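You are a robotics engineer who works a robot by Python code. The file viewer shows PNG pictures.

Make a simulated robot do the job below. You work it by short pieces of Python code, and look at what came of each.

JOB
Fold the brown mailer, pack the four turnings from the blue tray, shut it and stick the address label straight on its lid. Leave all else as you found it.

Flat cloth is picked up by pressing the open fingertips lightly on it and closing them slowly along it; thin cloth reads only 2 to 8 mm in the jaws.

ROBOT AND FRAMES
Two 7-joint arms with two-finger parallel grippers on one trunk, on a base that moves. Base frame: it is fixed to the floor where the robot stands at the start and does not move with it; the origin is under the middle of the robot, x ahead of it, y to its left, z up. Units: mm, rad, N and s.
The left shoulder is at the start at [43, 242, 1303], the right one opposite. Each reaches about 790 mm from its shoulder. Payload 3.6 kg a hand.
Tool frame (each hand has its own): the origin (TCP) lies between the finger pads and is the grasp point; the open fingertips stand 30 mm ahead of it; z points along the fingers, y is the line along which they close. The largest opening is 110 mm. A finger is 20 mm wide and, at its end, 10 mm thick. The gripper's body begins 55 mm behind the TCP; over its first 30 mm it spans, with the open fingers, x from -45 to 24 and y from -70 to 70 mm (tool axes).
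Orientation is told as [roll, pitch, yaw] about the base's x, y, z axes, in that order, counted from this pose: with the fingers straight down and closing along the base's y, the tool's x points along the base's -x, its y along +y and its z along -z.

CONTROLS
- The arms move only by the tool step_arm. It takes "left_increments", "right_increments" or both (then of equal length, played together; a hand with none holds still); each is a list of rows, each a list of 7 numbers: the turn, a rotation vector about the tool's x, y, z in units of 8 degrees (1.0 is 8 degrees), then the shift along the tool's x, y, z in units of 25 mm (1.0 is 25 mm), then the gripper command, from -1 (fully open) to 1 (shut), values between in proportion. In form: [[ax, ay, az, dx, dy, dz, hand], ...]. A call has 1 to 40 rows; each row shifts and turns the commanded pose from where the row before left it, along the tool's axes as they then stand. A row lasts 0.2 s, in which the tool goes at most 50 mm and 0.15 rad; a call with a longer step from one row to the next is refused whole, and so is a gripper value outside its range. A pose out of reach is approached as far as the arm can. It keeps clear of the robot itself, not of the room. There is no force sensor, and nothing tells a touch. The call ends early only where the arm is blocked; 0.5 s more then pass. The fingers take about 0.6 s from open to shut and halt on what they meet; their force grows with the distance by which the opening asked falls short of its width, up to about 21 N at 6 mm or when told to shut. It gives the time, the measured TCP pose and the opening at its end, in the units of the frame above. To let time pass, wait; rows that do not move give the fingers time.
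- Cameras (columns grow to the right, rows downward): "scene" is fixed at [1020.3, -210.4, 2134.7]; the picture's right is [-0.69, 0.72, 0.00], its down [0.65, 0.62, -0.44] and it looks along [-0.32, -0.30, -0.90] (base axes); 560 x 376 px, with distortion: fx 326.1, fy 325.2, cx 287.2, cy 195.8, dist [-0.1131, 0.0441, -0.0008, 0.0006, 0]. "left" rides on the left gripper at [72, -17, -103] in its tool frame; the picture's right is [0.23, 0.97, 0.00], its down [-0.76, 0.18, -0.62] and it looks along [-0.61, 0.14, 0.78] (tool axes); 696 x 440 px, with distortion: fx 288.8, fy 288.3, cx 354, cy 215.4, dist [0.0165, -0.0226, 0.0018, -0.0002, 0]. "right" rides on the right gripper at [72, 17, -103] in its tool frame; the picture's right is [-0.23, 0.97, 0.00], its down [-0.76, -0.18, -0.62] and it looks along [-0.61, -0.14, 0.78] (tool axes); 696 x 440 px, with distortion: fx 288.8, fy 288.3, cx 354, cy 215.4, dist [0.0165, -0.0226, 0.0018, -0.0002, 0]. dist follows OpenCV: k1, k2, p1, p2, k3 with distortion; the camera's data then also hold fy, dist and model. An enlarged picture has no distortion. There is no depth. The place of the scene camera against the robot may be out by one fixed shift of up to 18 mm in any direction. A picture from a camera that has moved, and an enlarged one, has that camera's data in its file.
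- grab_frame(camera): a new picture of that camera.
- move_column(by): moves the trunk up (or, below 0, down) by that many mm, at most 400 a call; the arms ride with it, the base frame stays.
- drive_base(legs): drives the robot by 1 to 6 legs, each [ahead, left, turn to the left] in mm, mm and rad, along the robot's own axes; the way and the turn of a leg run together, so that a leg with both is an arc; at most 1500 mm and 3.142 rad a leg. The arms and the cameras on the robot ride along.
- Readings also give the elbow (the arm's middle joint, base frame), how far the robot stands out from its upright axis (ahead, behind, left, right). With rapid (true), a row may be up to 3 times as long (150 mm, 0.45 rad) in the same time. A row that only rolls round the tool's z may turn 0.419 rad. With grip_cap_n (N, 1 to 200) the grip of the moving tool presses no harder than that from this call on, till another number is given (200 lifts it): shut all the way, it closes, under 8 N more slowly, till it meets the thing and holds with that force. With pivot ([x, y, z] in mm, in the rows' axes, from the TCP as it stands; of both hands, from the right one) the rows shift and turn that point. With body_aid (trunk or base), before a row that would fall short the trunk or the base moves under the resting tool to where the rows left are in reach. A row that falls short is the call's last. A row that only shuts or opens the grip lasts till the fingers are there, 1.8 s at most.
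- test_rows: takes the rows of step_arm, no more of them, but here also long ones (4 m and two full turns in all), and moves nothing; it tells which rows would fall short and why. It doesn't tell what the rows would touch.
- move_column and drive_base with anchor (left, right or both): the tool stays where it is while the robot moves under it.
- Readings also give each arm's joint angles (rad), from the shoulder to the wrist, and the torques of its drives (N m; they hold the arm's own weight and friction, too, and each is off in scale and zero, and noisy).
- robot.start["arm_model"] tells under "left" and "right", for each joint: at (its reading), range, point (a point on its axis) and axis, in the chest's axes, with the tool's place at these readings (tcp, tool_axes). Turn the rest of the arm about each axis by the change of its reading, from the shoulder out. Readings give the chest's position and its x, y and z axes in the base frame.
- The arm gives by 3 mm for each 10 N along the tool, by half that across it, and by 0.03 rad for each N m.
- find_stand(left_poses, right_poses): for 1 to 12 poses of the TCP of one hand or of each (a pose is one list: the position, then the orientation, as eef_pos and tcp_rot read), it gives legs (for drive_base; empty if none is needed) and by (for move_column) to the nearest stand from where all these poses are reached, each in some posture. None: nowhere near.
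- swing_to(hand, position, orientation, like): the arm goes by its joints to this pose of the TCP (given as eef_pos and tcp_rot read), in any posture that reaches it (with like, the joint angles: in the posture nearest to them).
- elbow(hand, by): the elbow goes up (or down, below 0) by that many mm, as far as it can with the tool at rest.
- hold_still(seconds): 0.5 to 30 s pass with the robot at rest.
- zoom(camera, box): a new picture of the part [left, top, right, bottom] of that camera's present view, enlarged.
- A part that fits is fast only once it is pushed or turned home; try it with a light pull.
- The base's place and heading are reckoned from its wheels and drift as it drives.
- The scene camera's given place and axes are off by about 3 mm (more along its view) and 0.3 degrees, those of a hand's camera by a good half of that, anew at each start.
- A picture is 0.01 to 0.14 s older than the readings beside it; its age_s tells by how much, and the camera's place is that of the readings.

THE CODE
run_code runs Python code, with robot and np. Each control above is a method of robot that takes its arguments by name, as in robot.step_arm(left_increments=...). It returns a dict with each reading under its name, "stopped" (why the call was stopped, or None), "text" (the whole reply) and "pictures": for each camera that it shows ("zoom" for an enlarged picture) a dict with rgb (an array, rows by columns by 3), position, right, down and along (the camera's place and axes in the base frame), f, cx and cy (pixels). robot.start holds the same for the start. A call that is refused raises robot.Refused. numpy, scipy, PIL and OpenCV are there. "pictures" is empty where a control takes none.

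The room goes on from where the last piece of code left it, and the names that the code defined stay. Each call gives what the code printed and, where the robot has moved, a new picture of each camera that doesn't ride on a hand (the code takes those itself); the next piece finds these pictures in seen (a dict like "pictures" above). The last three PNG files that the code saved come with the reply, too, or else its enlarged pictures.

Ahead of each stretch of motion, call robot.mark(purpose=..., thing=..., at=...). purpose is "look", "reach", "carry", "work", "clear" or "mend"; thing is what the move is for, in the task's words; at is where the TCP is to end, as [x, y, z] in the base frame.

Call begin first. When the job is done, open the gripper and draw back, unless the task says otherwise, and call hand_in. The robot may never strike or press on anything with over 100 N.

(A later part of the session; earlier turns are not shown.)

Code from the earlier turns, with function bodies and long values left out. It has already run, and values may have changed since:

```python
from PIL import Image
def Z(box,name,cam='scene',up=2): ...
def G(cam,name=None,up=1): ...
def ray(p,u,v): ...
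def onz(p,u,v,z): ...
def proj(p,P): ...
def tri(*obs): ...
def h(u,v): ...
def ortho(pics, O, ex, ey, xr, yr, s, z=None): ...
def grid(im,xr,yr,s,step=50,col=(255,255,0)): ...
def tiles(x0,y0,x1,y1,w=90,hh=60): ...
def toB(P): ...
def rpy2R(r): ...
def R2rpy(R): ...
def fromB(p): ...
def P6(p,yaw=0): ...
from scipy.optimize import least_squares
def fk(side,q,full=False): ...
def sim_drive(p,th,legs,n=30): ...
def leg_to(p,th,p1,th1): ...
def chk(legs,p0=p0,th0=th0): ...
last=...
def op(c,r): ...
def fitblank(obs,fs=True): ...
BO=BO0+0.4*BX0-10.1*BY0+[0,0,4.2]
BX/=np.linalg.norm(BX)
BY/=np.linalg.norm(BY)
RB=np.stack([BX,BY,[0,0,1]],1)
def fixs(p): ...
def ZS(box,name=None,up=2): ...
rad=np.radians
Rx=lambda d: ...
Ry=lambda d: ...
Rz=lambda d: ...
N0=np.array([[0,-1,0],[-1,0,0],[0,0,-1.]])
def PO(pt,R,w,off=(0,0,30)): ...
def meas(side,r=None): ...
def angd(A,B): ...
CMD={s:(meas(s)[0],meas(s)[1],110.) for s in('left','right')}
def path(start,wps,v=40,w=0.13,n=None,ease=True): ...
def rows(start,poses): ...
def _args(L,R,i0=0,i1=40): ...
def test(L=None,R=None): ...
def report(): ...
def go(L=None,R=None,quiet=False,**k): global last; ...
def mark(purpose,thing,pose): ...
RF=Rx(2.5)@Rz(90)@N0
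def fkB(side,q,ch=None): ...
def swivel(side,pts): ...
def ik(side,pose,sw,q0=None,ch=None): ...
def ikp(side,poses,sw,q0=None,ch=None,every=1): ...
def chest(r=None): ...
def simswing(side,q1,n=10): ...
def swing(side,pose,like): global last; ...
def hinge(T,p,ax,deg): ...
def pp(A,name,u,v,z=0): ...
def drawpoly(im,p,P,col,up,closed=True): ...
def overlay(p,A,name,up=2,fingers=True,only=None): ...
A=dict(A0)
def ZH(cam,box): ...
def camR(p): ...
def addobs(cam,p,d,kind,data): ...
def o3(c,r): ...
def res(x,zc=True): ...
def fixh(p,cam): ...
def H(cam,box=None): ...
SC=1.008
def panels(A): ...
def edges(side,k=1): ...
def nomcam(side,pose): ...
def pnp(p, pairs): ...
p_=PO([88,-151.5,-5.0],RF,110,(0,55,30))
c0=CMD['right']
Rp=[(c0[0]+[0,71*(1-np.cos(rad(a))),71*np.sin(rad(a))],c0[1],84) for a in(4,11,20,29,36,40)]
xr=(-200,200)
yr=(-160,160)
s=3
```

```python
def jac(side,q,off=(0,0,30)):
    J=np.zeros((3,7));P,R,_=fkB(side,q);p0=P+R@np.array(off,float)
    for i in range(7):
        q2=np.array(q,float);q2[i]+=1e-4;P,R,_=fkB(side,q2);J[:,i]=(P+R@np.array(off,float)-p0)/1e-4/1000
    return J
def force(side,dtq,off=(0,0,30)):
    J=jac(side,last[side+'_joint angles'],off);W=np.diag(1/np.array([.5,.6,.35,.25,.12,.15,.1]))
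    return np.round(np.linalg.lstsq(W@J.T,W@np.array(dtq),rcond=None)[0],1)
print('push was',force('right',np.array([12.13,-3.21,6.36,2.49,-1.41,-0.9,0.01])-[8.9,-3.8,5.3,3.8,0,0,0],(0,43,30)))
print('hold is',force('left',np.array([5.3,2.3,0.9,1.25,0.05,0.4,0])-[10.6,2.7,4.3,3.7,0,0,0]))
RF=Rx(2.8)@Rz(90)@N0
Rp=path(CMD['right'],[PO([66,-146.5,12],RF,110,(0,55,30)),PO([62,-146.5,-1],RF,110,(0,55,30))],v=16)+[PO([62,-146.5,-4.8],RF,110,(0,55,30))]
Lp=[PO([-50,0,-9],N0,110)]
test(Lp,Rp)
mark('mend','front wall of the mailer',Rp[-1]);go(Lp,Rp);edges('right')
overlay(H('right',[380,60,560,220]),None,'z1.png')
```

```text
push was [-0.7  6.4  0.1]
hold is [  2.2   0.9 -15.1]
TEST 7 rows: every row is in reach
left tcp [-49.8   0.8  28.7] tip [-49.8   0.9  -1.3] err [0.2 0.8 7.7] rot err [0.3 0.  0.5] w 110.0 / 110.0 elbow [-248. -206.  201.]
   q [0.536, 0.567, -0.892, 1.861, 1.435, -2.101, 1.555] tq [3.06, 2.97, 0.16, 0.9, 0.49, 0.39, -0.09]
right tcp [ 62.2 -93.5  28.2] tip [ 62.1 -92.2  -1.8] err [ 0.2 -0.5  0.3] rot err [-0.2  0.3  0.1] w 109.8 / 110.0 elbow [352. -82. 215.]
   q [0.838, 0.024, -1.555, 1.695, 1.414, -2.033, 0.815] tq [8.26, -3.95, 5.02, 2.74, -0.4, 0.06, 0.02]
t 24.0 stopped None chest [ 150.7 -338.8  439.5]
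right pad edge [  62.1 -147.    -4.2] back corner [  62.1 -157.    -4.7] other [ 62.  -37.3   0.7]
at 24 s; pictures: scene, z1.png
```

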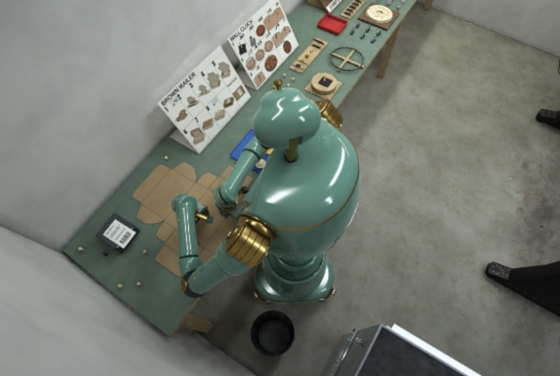

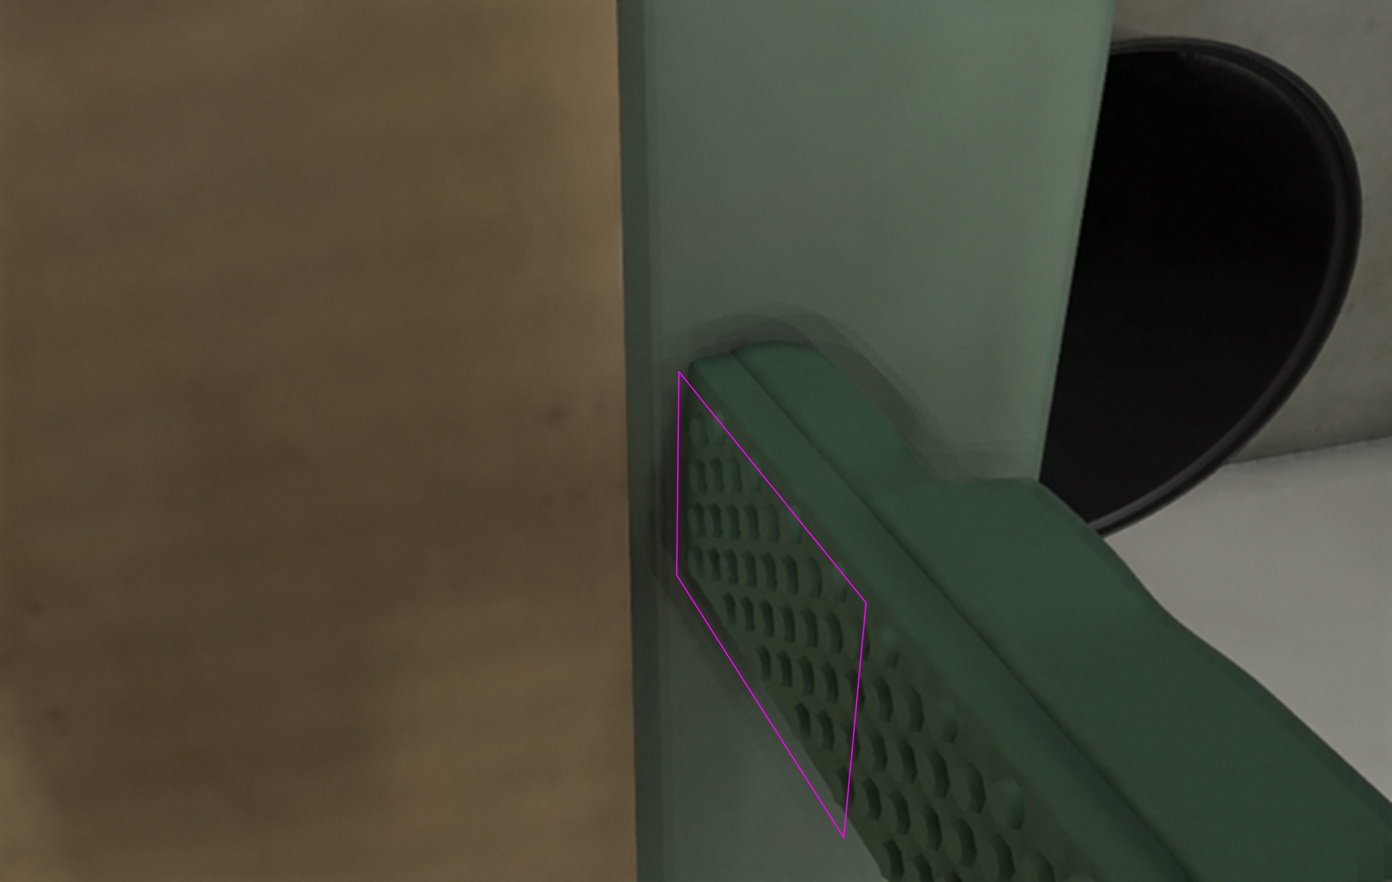

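```python
c0=CMD['right'];c0=(c0[0]+[0,2,0.3],c0[1],86)
mark('work','fold the front wall of the mailer',c0)
go(R=[(c0[0],c0[1],100),c0],grip_cap_n=4);edges('right')
print(force('right',np.array(last['right_joint torques'])-[9.3,-4.1,5.6,3.7,0,0,0],(0,45,30)))
overlay(H('right',[380,60,560,220]),None,'z1.png',fingers=False)
Rp=[(c0[0]+[0,71*(1-np.cos(rad(a))),71*np.sin(rad(a))],c0[1],86) for a in(4,9)]
go(R=Rp);edges('right')
print(force('right',np.array(last['right_joint torques'])-[9.3,-4.1,5.6,3.7,0,0,0],(0,45,30)))
overlay(H('right',[380,60,560,220]),None,'z2.png',fingers=False);overlay(H('right'),A,'z3.png')
```

```text
left tcp [-49.8   0.8  28.7] tip [-49.8   1.   -1.3] err [0.2 0.8 7.7] rot err [ 0.4 -0.1  0.4] w 110.0 / 110.0 elbow [-248. -206.  201.]
   q [0.536, 0.565, -0.892, 1.861, 1.435, -2.1, 1.553] tq [3.2, 2.87, -0.25, 1.22, 0.63, 0.25, -0.04]
right tcp [ 62.8 -94.3  28. ] tip [ 62.8 -93.2  -2. ] err [ 0.8 -3.2 -0.2] rot err [-0.9  0.1  0.1] w 96.3 / 86 elbow [352. -82. 215.]
   q [0.838, 0.024, -1.553, 1.688, 1.426, -2.03, 0.806] tq [11.73, -3.92, 6.62, 2.58, -1.5, -0.53, 0.09]
t 29.3 stopped None chest [ 150.7 -339.2  439.4]
right pad edge [  62.9 -141.4   -3.6] back corner [  62.9 -151.4   -4. ] other [ 62.7 -45.1  -0.3]
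[-2.5  5.9 -1.7]
left tcp [-49.8   0.9  28.7] tip [-49.8   1.1  -1.3] err [0.2 0.9 7.7] rot err [ 0.4 -0.1  0.4] w 110.0 / 110.0 elbow [-248. -206.  201.]
   q [0.536, 0.565, -0.892, 1.861, 1.435, -2.1, 1.553] tq [3.11, 2.94, -0.29, 1.23, 0.66, 0.19, -0.04]
right tcp [ 62.8 -94.8  37.7] tip [ 62.9 -93.7   7.7] err [ 0.8 -4.6 -1.6] rot err [-0.8 -0.1  0.2] w 96.9 / 86 elbow [354. -76. 223.]
   q [0.859, 0.024, -1.55, 1.709, 1.461, -2.059, 0.836] tq [13.5, -3.71, 7.98, 2.94, -1.67, -0.77, 0.13]
t 31.0 stopped None chest [ 150.7 -339.2  439.4]
right pad edge [  63.  -142.1    6. ] back corner [  63.1 -152.1    5.7] other [ 62.7 -45.3   9.4]
[-1.9  7.7  2.8]
at 32 s; pictures: scene, z1.png, z2.png, z3.png
```

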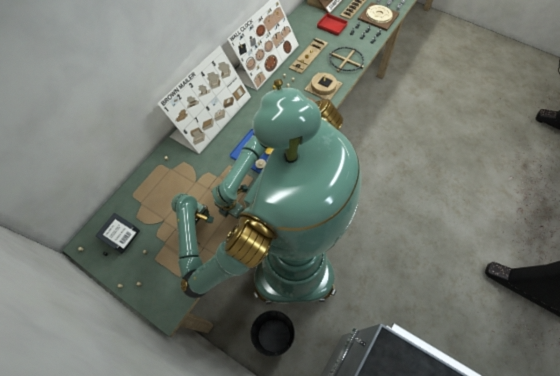

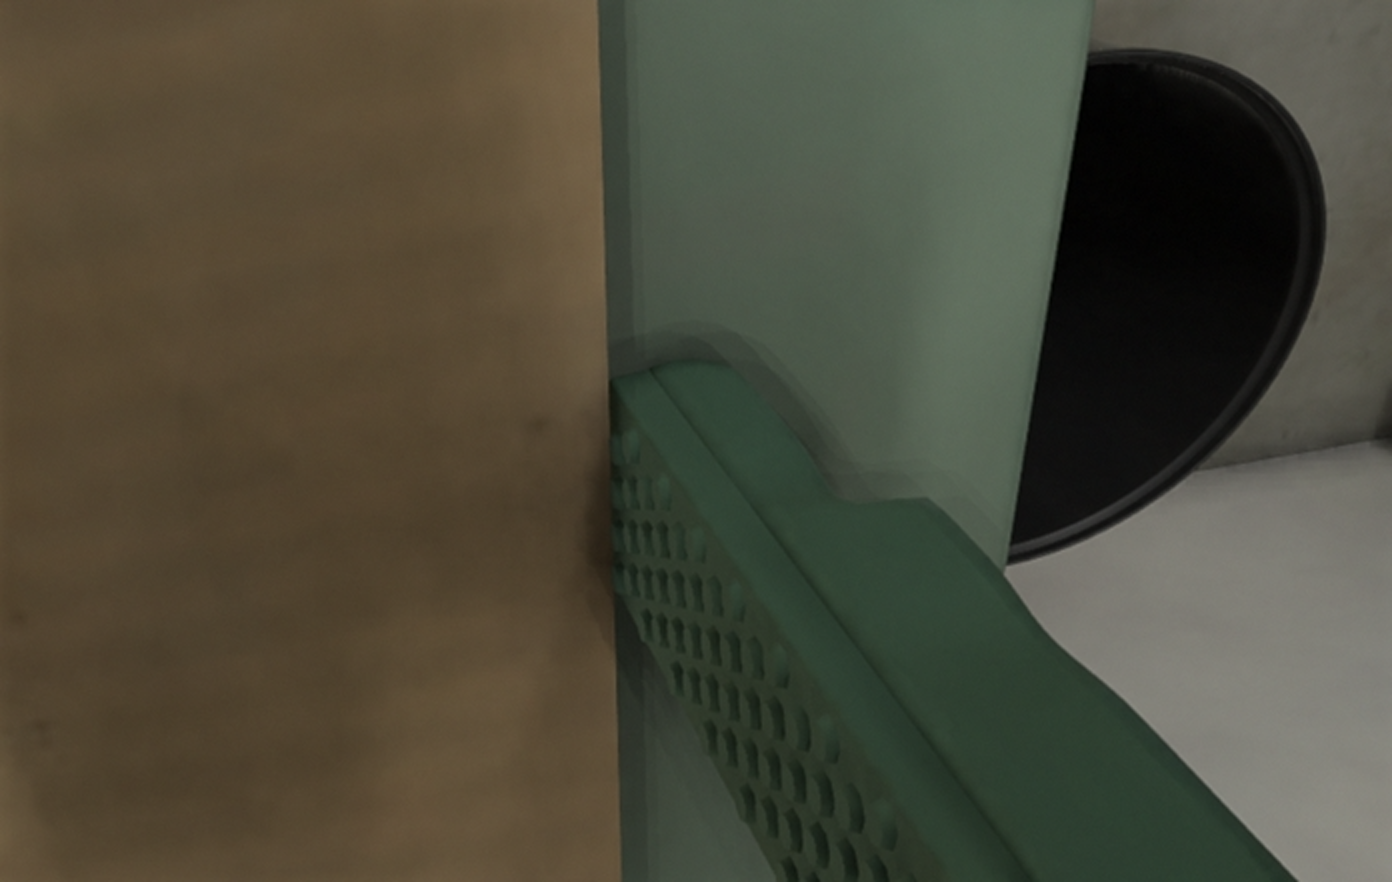

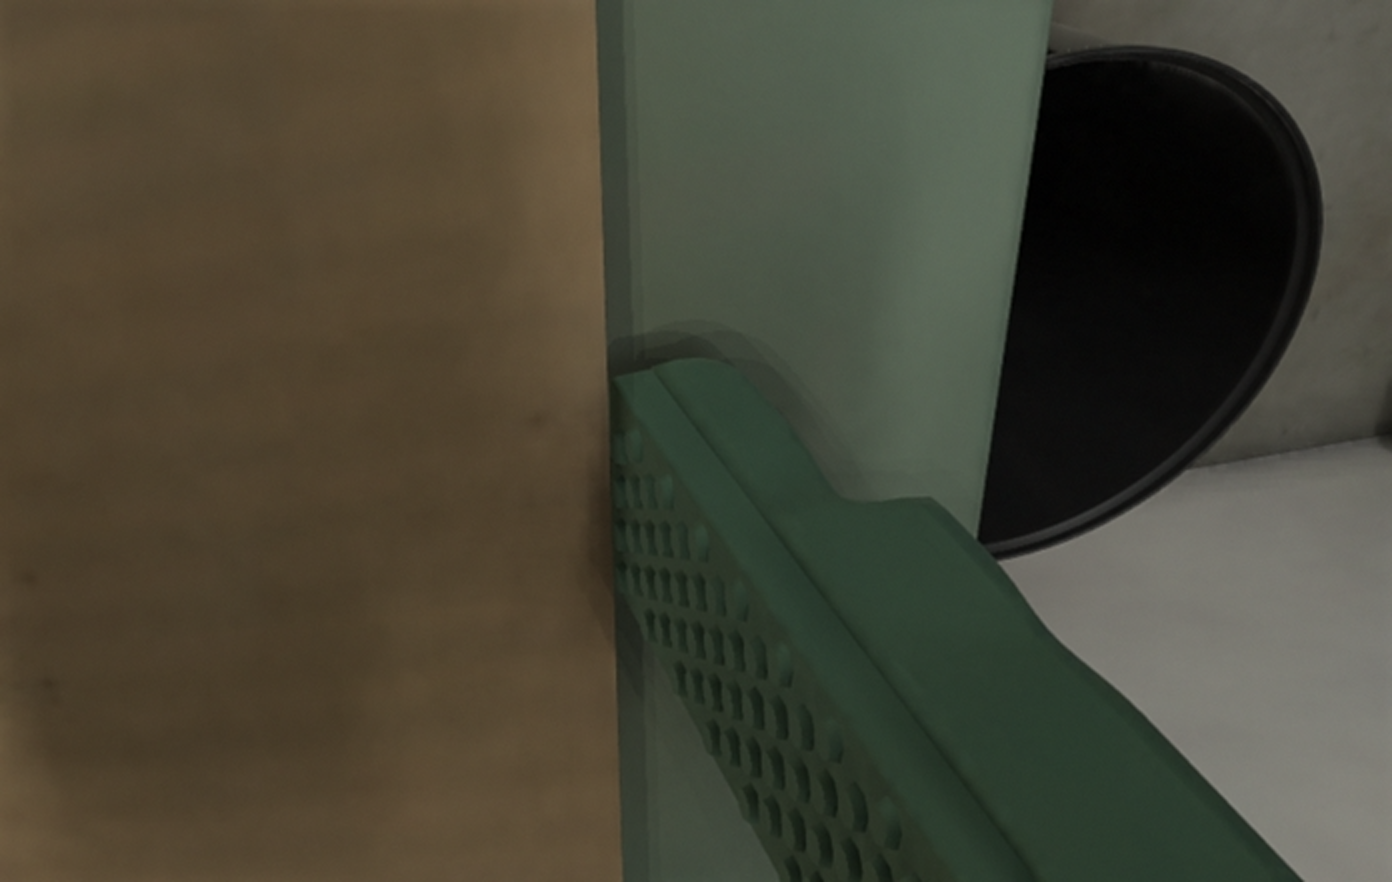

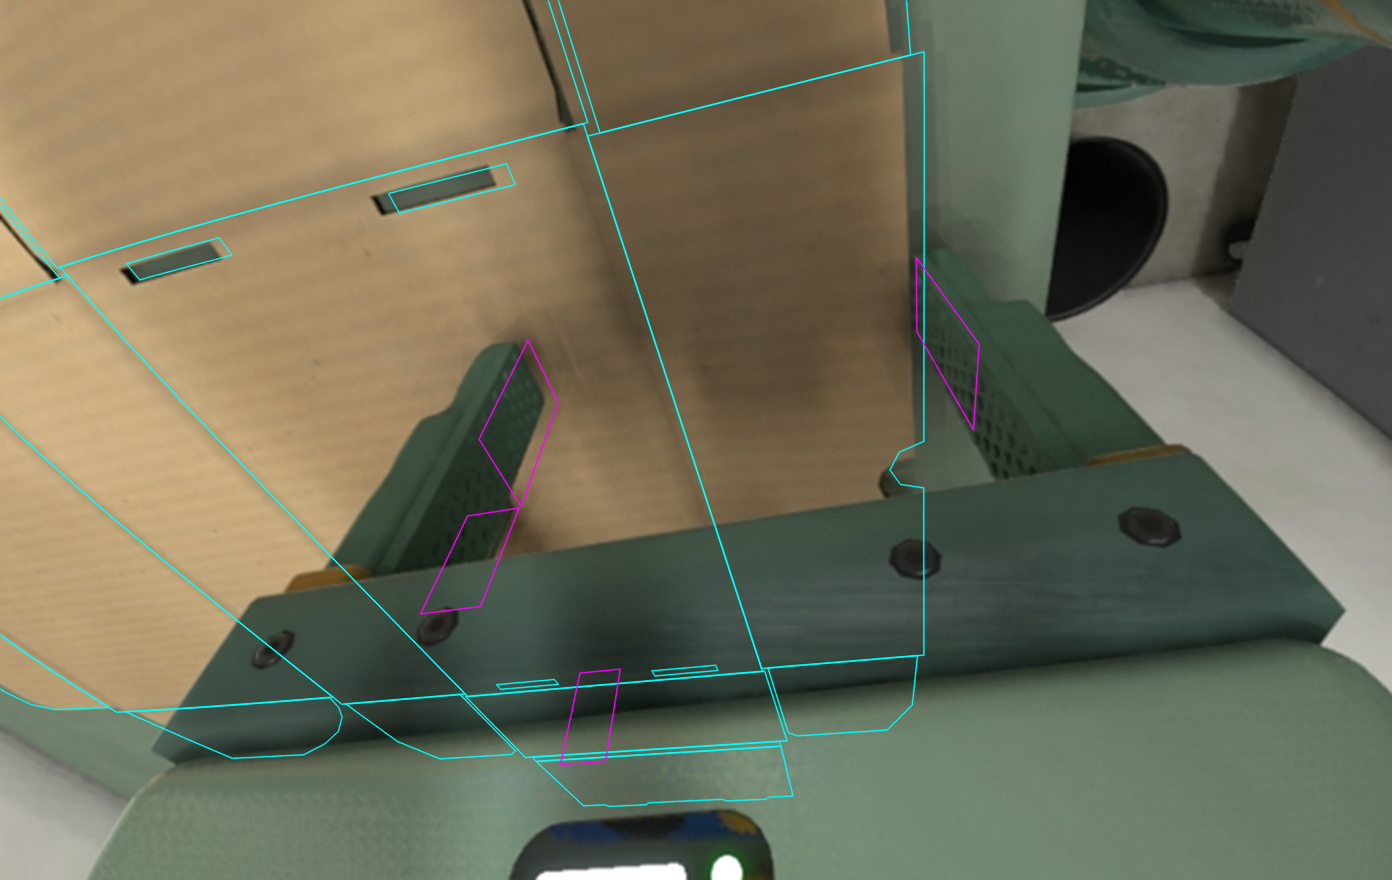

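```python
Rp=[(c0[0]+[0,71*(1-np.cos(rad(a))),71*np.sin(rad(a))],c0[1],86) for a in(16,25,34,41,45)]
mark('work','fold the front wall of the mailer',Rp[-1]);go(R=Rp);edges('right')
print(force('right',np.array(last['right_joint torques'])-[9.8,-3.7,5.9,3.7,0,0,0],(0,45,30)))
A.update(x=0,y=2.3,yaw=1.1,F=45)
overlay(H('right'),A,'z1.png');overlay(H('left'),A,'z2.png')
```

```text
left tcp [-49.8   1.2  28.7] tip [-49.8   1.3  -1.3] err [0.2 1.2 7.7] rot err [0.2 0.  0.5] w 109.5 / 110.0 elbow [-248. -206.  201.]
   q [0.538, 0.565, -0.894, 1.861, 1.436, -2.103, 1.559] tq [3.26, 3.26, 0.08, 0.97, 0.44, 0.3, -0.16]
right tcp [ 61.7 -69.7  78.6] tip [ 61.7 -68.2  48.6] err [-0.3  0.5  0.2] rot err [ 0.1  0.2 -0. ] w 86.0 / 86 elbow [350. -58. 244.]
   q [0.946, 0.026, -1.496, 1.752, 1.592, -2.147, 0.89] tq [9.83, -3.96, 5.59, 3.65, -0.11, 0.1, 0.01]
t 33.4 stopped None chest [ 150.5 -338.5  439.2]
right pad edge [  61.6 -111.2   46.4] back corner [  61.6 -121.1   45.9] other [ 61.7 -25.3  50.8]
[-0.8  0.  -1.1]
at 33 s; pictures: scene, z1.png, z2.png
```

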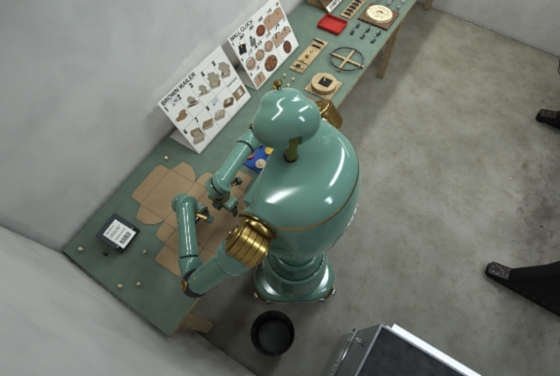

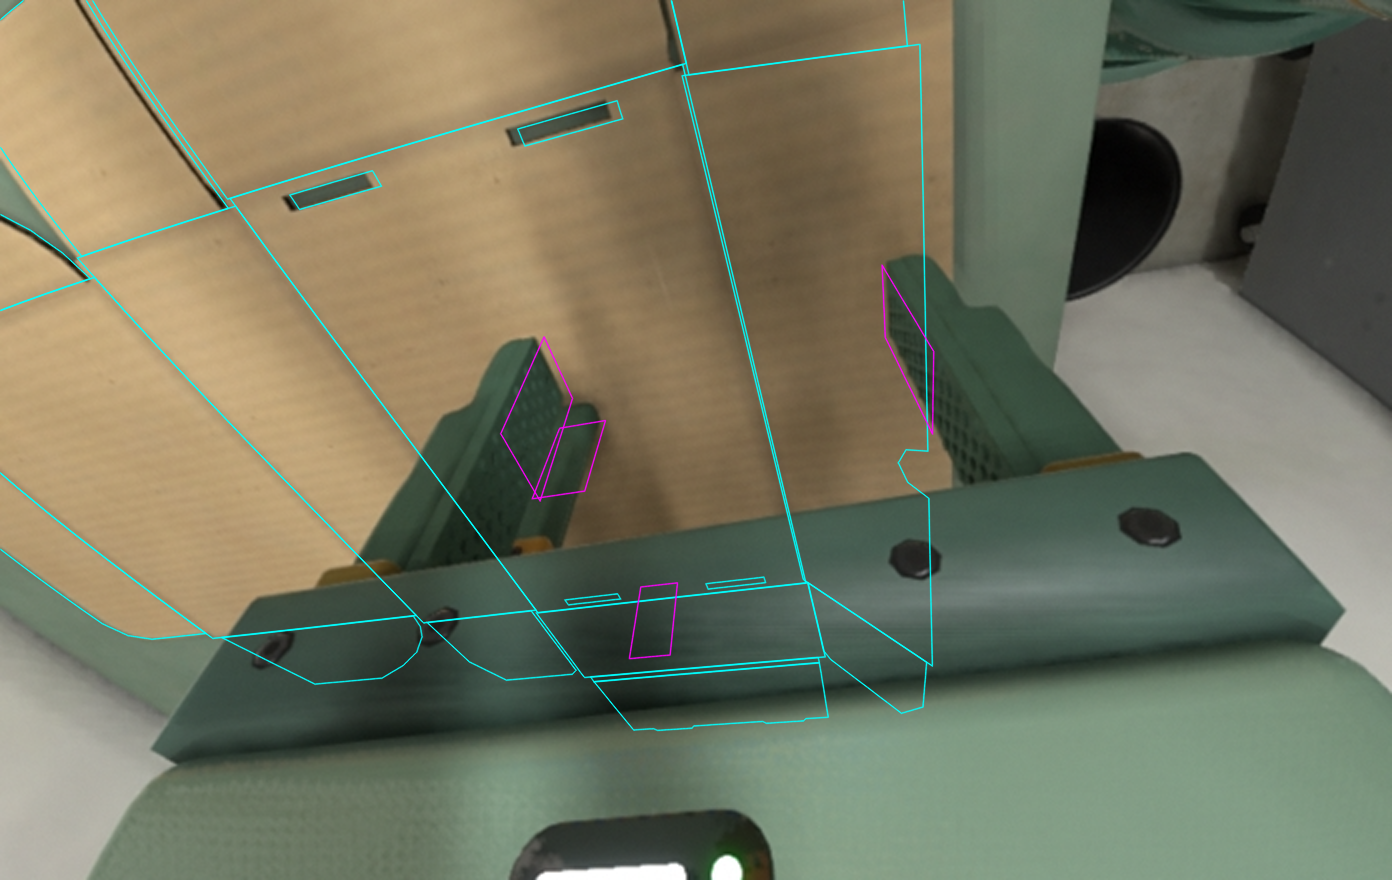

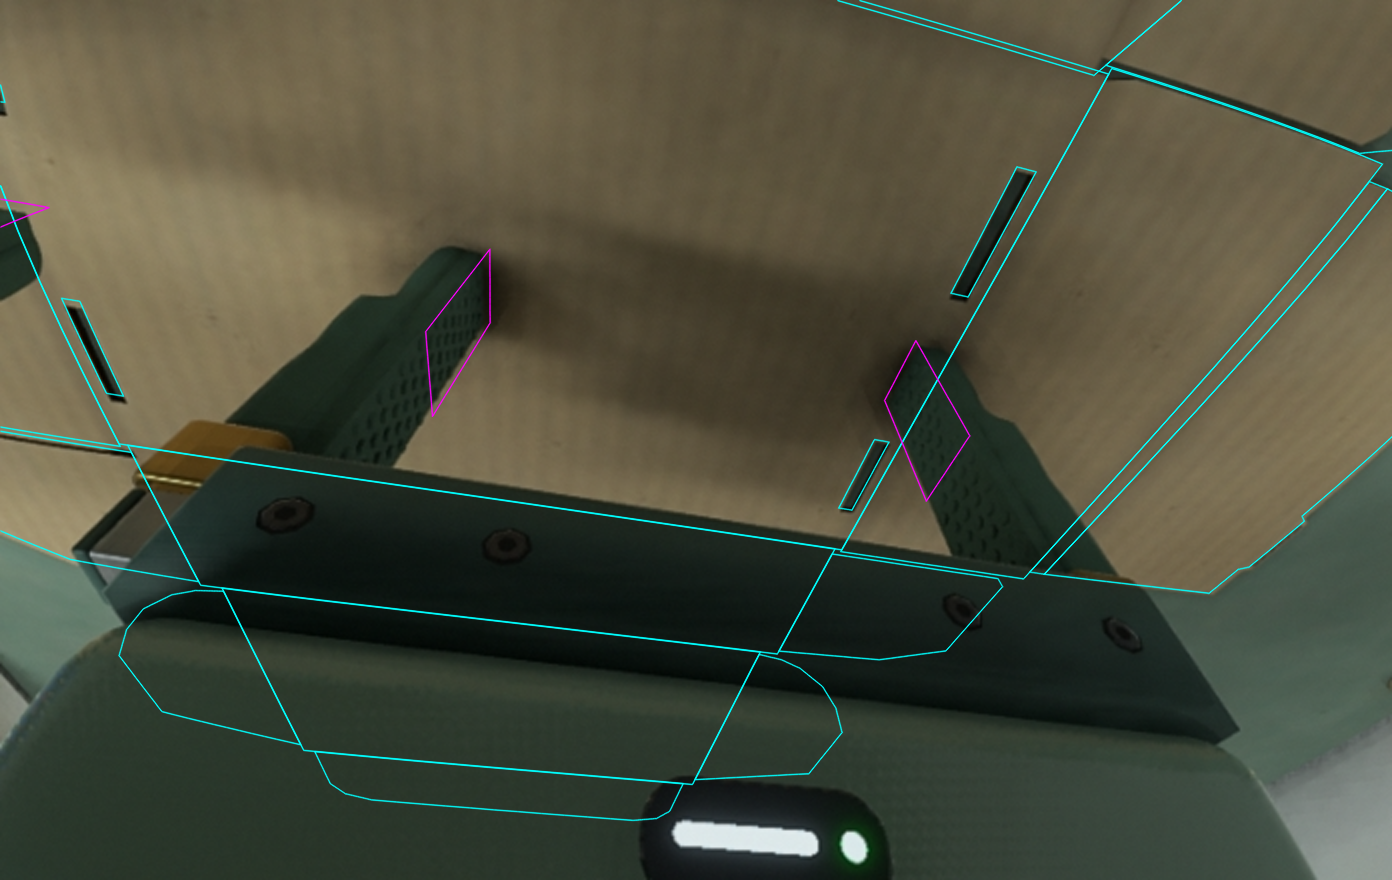

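```python
def fitA(A,free,obs,prior=None,verbose=True):
    # obs: (pic,(u,v),panel,pointA[,pointB]) ; model coords unscaled; with pointB the pixel lies on the line AB
    def f(x):
        B={**A,**dict(zip(free,x))};pn=panels(B);out=[]
        for ob in obs:
            p,uv,nm=ob[:3];o,d=ray(p,*uv);o=toB(o);d=RB.T@d;T=pn[nm][0]
            W=[(T@np.array([q[0]*SC,q[1]*SC,q[2] if len(q)>2 else 0,1.]))[:3] for q in ob[3:]]
            if len(W)==1: e=W[0]-o;out+=list(e-d*(d@e))
            else: n=np.cross(d,W[1]-W[0]);out.append((W[0]-o)@n/np.linalg.norm(n))
        out+=[(B[k]-A[k])/(prior or {}).get(k,200) for k in free]
        return out
    r=least_squares(f,[float(A[k]) for k in free]);B={**A,**{k:float(v) for k,v in zip(free,r.x)}}
    if verbose: print({k:round(B[k],1) for k in free},'res',np.round(r.fun[:-len(free)],1))
    return B
pr=H('right');pl=H('left')
A.update(F=0,y=3,yaw=1.5)
overlay(H('right',[230,0,500,170]),A,'z1.png',fingers=False)
overlay(H('left',[520,0,696,110]),None,'z3.png',fingers=False)
zs=ZS([160,220,230,285],'z2.png')
```

```text
at 33 s; pictures: z1.png, z3.png, z2.png
```

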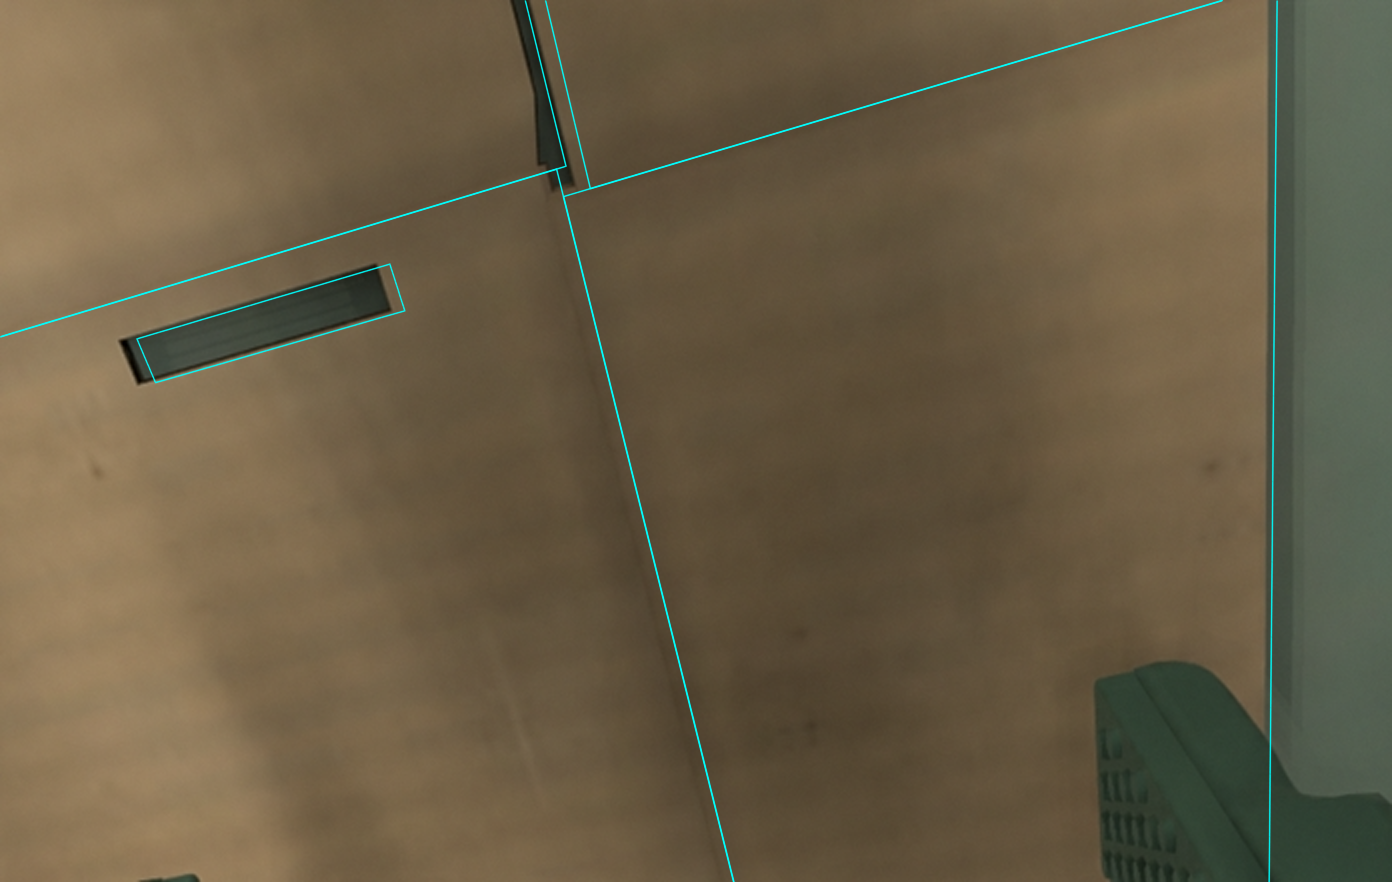

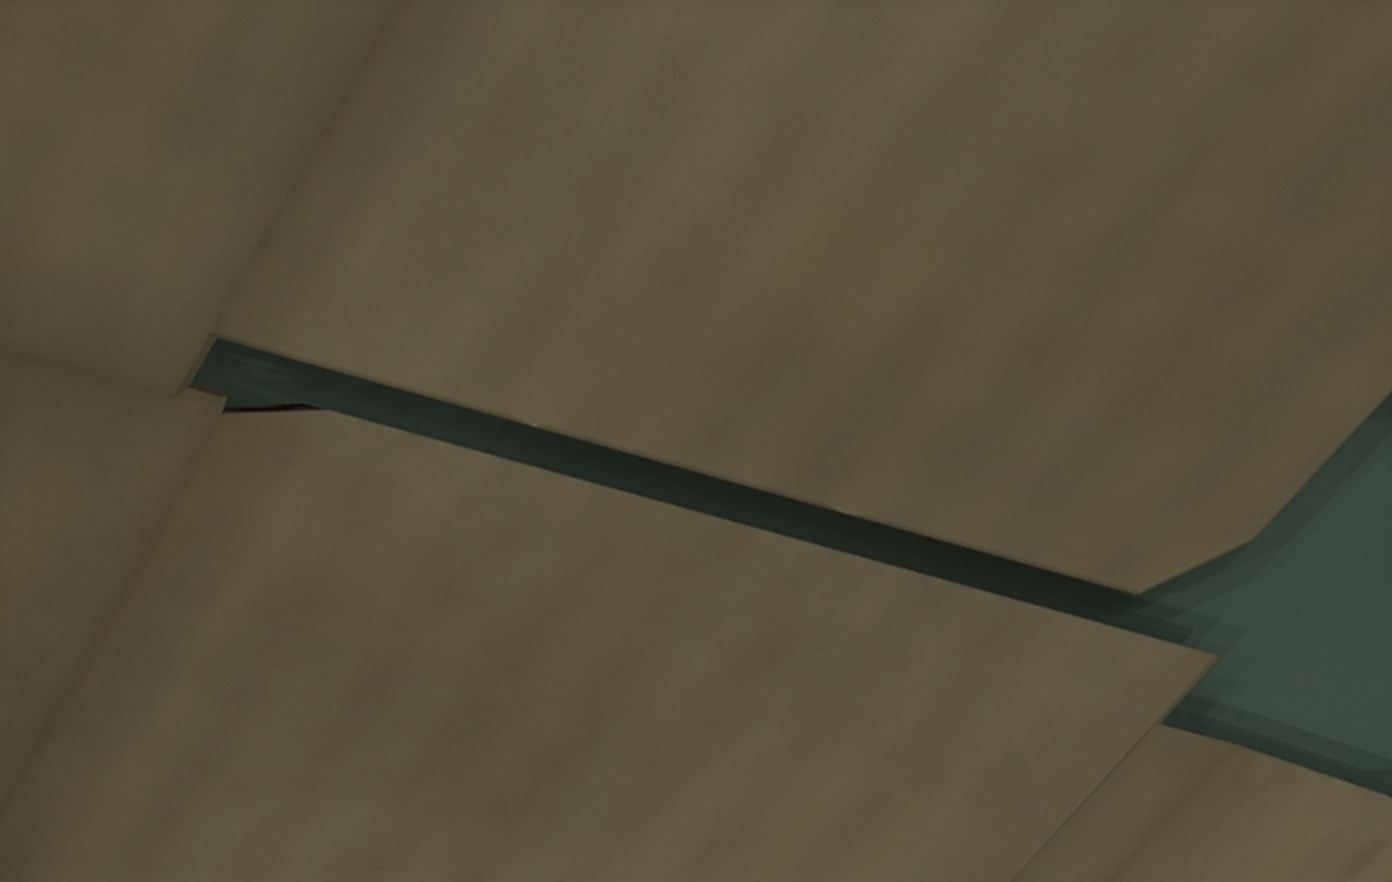

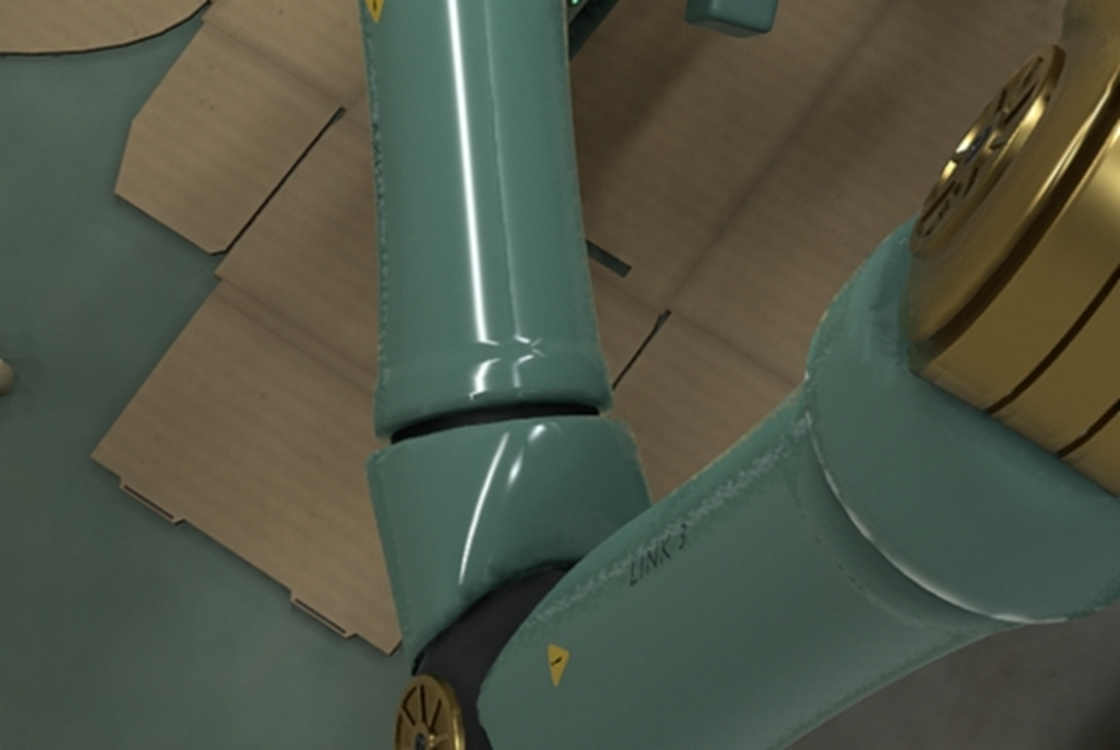

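```python
obs=[(pr,h(511,129),'floor',(110.6,-24)),(pr,h(608,101),'floor',(110.6,-54)),(pr,h(284,198),'floor',(110.6,54)),(pr,h(370,172),'floor',(110.6,24)),
     (pl,h(1025,168),'floor',(-108.3,-54)),(pl,h(959,299),'floor',(-108.3,-24)),(pl,h(880,440),'floor',(-108.3,24)),(pl,h(845,512),'floor',(-108.3,54)),(pl,h(71,307),'floor',(108.3,24)),(pl,h(119,401),'floor',(108.3,54))]
A=fitA(A,['x','y','yaw'],obs)
def bp(x,y,z=0): return Rz(A['yaw'])@np.array([x,y,0.])+[A['x'],A['y'],z]
RE=Rz(A['yaw'])@Ry(2.8)@N0
Rp=path(CMD['right'],[PO(bp(110,10,50),Rz(45)@N0,105),PO(bp(186,103,25),Rz(8)@RE,110,(0,-55,30)),PO(bp(187.5,105,8),RE,110,(0,-55,30))])
test(None,Rp)
```

```text
{'x': -0.0, 'y': 3.6, 'yaw': 1.5} res [-0.2  0.1  0.1 -0.  -0.4 -0.1  0.1 -0.3 -0.2  0.2  0.8  0.5  0.   0.7  0.1  0.5 -0.4 -0.4 -0.4  0.3  0.4 -0.  -0.5 -0.5 -0.4 -0.1 -0.5  0.1 -0.3 -0.1]
TEST 14 rows: every row is in reach
at 33 s; pictures: scene
```

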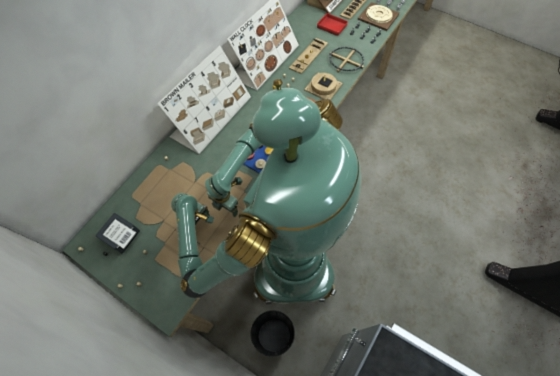

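```python
mark('reach','right back ear of the mailer',Rp[-1]);go(R=Rp,grip_cap_n=200);edges('right',-1)
tq0=np.array(last['right_joint torques'])
pr=H('right');overlay(pr,A,'z1.png');overlay(H('right',[150,100,350,260]),A,'z2.png')
```

```text
left tcp [-49.7   1.2  28.7] tip [-49.7   1.3  -1.3] err [0.3 1.2 7.7] rot err [0.2 0.  0.5] w 109.5 / 110.0 elbow [-248. -206.  201.]
   q [0.538, 0.565, -0.894, 1.861, 1.436, -2.103, 1.557] tq [3.62, 2.71, -0.12, 0.9, 0.35, 0.17, -0.14]
right tcp [131.6 112.7  41.7] tip [130.1 112.6  11.7] err [0.3 0.7 1. ] rot err [-0.2  0.1  0. ] w 108.9 / 110.0 elbow [384. -43. 261.]
   q [0.983, 0.127, -1.236, 1.222, 1.489, -1.815, 1.614] tq [14.2, -1.98, 5.31, 3.63, -0.03, 0.14, 0.01]
t 36.5 stopped None chest [ 150.5 -338.4  439.5]
right pad edge [184.4 114.    9. ] back corner [194.4 114.3   8.5] other [ 75.7 111.2  14.5]
at 37 s; pictures: scene, z1.png, z2.png
```

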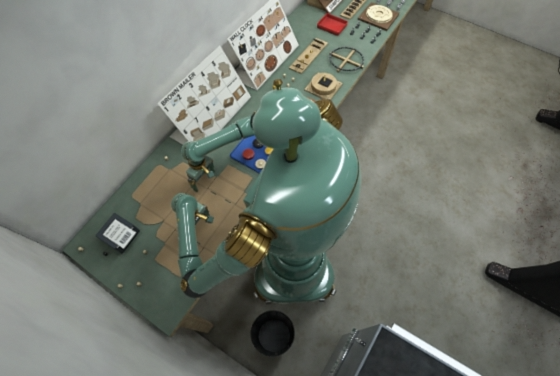

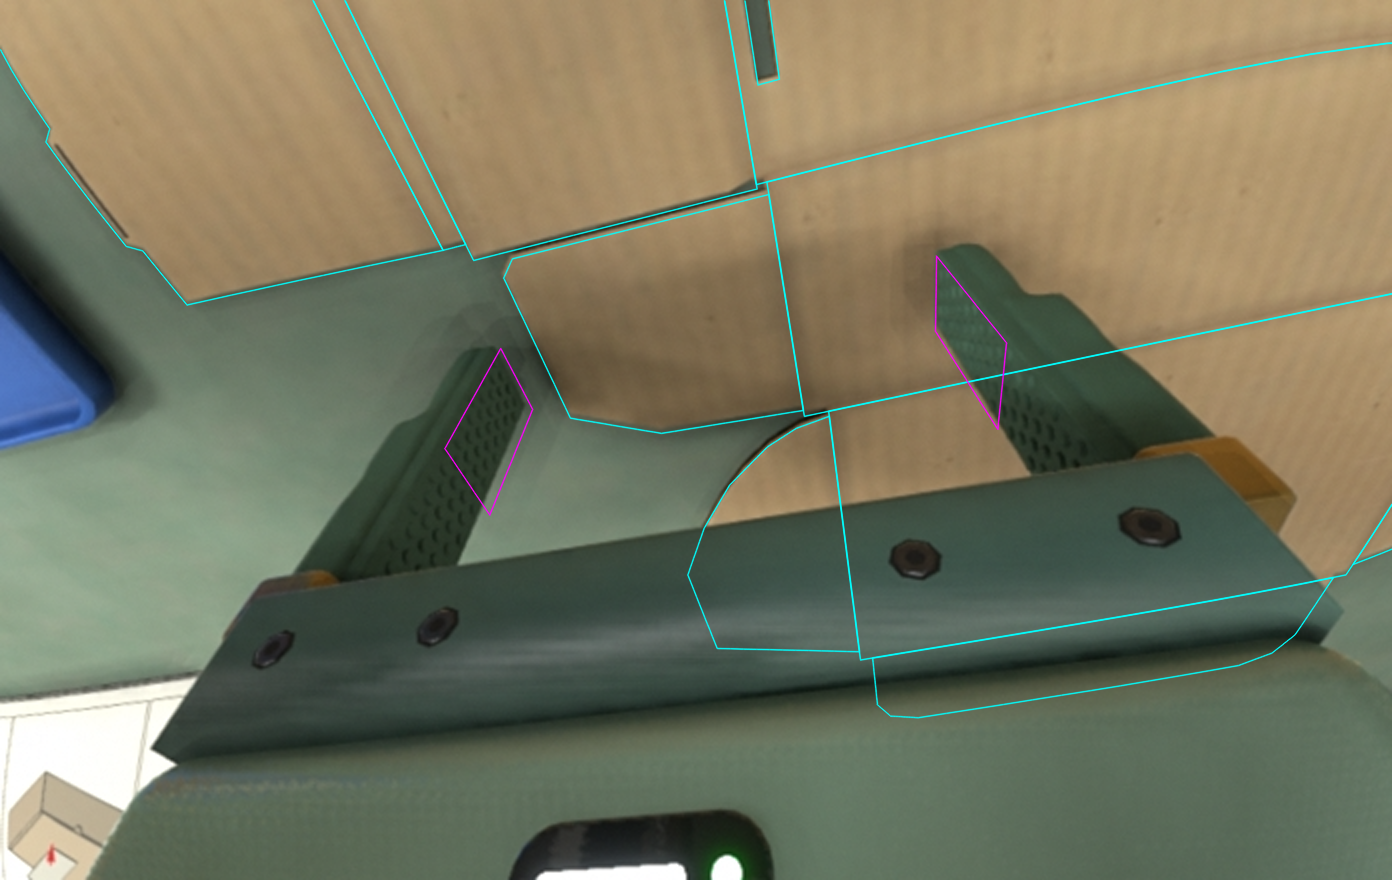

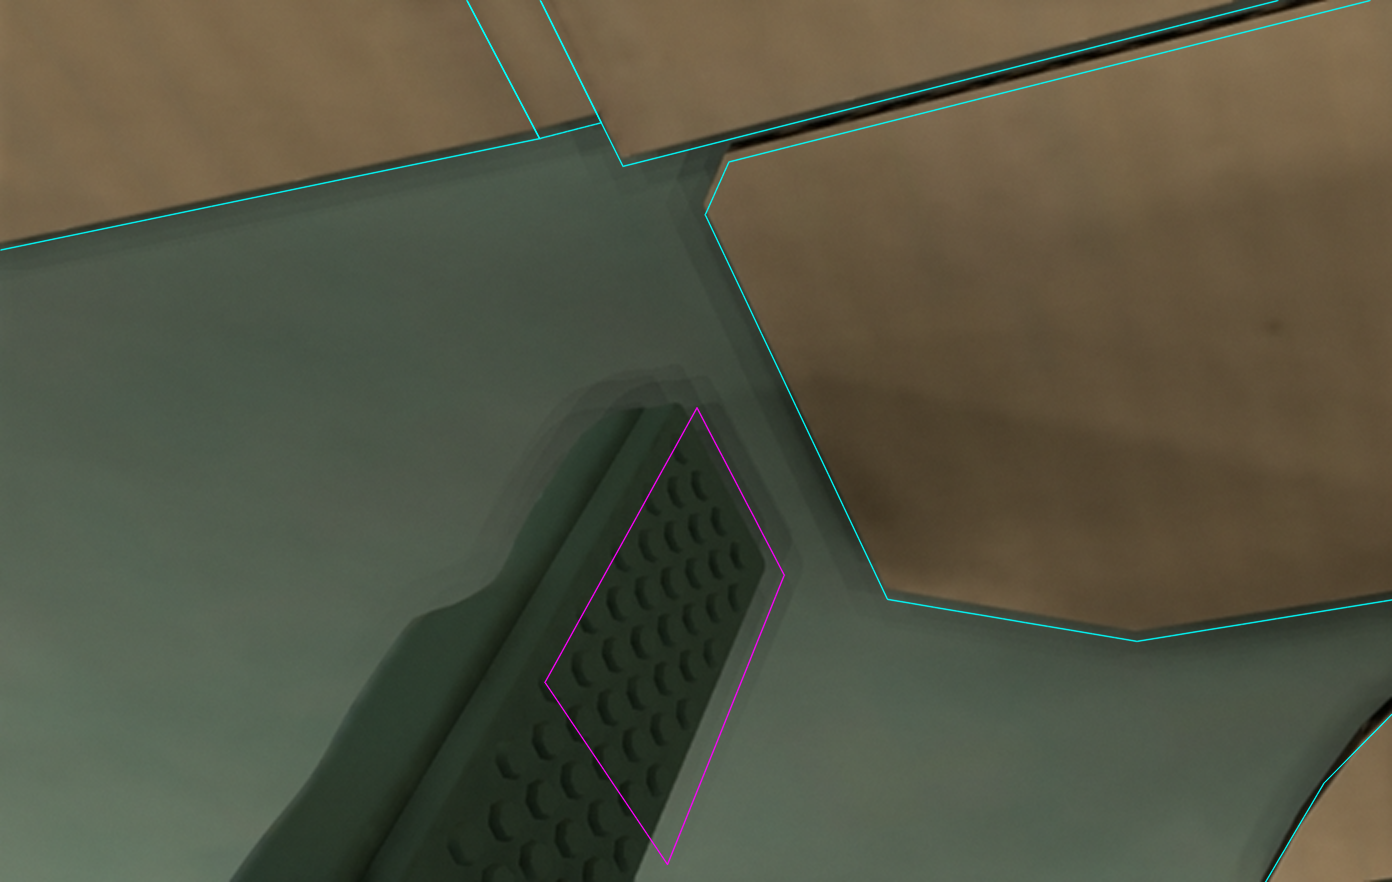

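```python
Rp=[PO(bp(187,105,z),RE,110,(0,-55,30)) for z in(1,-3.5,-5.2)]
go(R=Rp,quiet=True);edges('right',-1);print(force('right',np.array(last['right_joint torques'])-tq0,(0,-55,30)))
c0=PO(bp(182,105,-4.9),RE,90,(0,-55,30))
mark('work','fold the right back ear of the mailer',c0)
go(R=[(c0[0],c0[1],104),c0],grip_cap_n=4,quiet=True);edges('right',-1);print(last['right_gripper_width'],force('right',np.array(last['right_joint torques'])-tq0,(0,-50,30)))
def earc(a): return (c0[0]+Rz(A['yaw'])@[-69.2*(1-np.cos(rad(a))),0,69.2*np.sin(rad(a))],c0[1],90)
ims=[H('right',[190,120,360,230])['rgb']]
for seq in[(5,11),(17,22),(27,32)]:
    go(R=[earc(a) for a in seq],quiet=True);edges('right',-1);print(seq,last['right_gripper_width'],force('right',np.array(last['right_joint torques'])-tq0,(0,-50,30)))
    ims.append(H('right',[190,120,360,230])['rgb'])
    if last['right_gripper_width']<91: break
while len(ims)<4: ims.append(ims[-1]*0)
im=np.vstack([np.hstack(ims[:2]),np.hstack(ims[2:])]);Image.fromarray((255*(im/255.)**0.75).astype(np.uint8)).save('z1.png')
A['BR']=seq[-1];overlay(H('right'),A,'z2.png');report()
```

```text
right pad edge [182.9 112.5  -3.2] back corner [192.9 112.8  -3.6] other [ 73.8 109.7   1.5]
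[-1.1  1.4 -4.7]
right pad edge [179.  114.   -3.3] back corner [189.  114.2  -3.7] other [ 76.9 111.4   0.2]
102.2 [-5.8  0.5 -3.8]
right pad edge [178.  112.9   7.8] back corner [188.  113.1   7.4] other [ 75.7 110.3  11.8]
(5, 11) 102.4 [-6.6  0.8  0.4]
right pad edge [173.2 113.7  21.2] back corner [183.2 113.9  20.9] other [ 70.9 111.3  25. ]
(17, 22) 102.4 [-6.8 -0.3 -1.1]
right pad edge [169.9 112.7  31.5] back corner [179.9 112.9  31.2] other [ 67.8 110.3  35.3]
(27, 32) 102.2 [-6.5  0.2 -2.6]
left tcp [-49.8   1.1  28.7] tip [-49.8   1.2  -1.3] err [0.2 1.1 7.7] rot err [ 0.2 -0.1  0.5] w 109.5 / 110.0 elbow [-249. -207.  200.]
   q [0.536, 0.567, -0.892, 1.861, 1.435, -2.101, 1.557] tq [3.74, 1.96, -0.25, 1.23, 0.59, 0.28, -0.11]
right tcp [120.  111.5  63.4] tip [118.9 111.5  33.4] err [ 4.8 -0.  -1. ] rot err [ 0.1 -0.7 -0.1] w 102.2 / 90 elbow [371. -37. 268.]
   q [1.021, 0.098, -1.237, 1.239, 1.534, -1.89, 1.693] tq [13.9, -6.71, 5.68, 4.15, 0.77, 1.38, -0.07]
t 45.6 stopped None chest [ 151.1 -338.8  439.5]
at 47 s; pictures: scene, z1.png, z2.png
```

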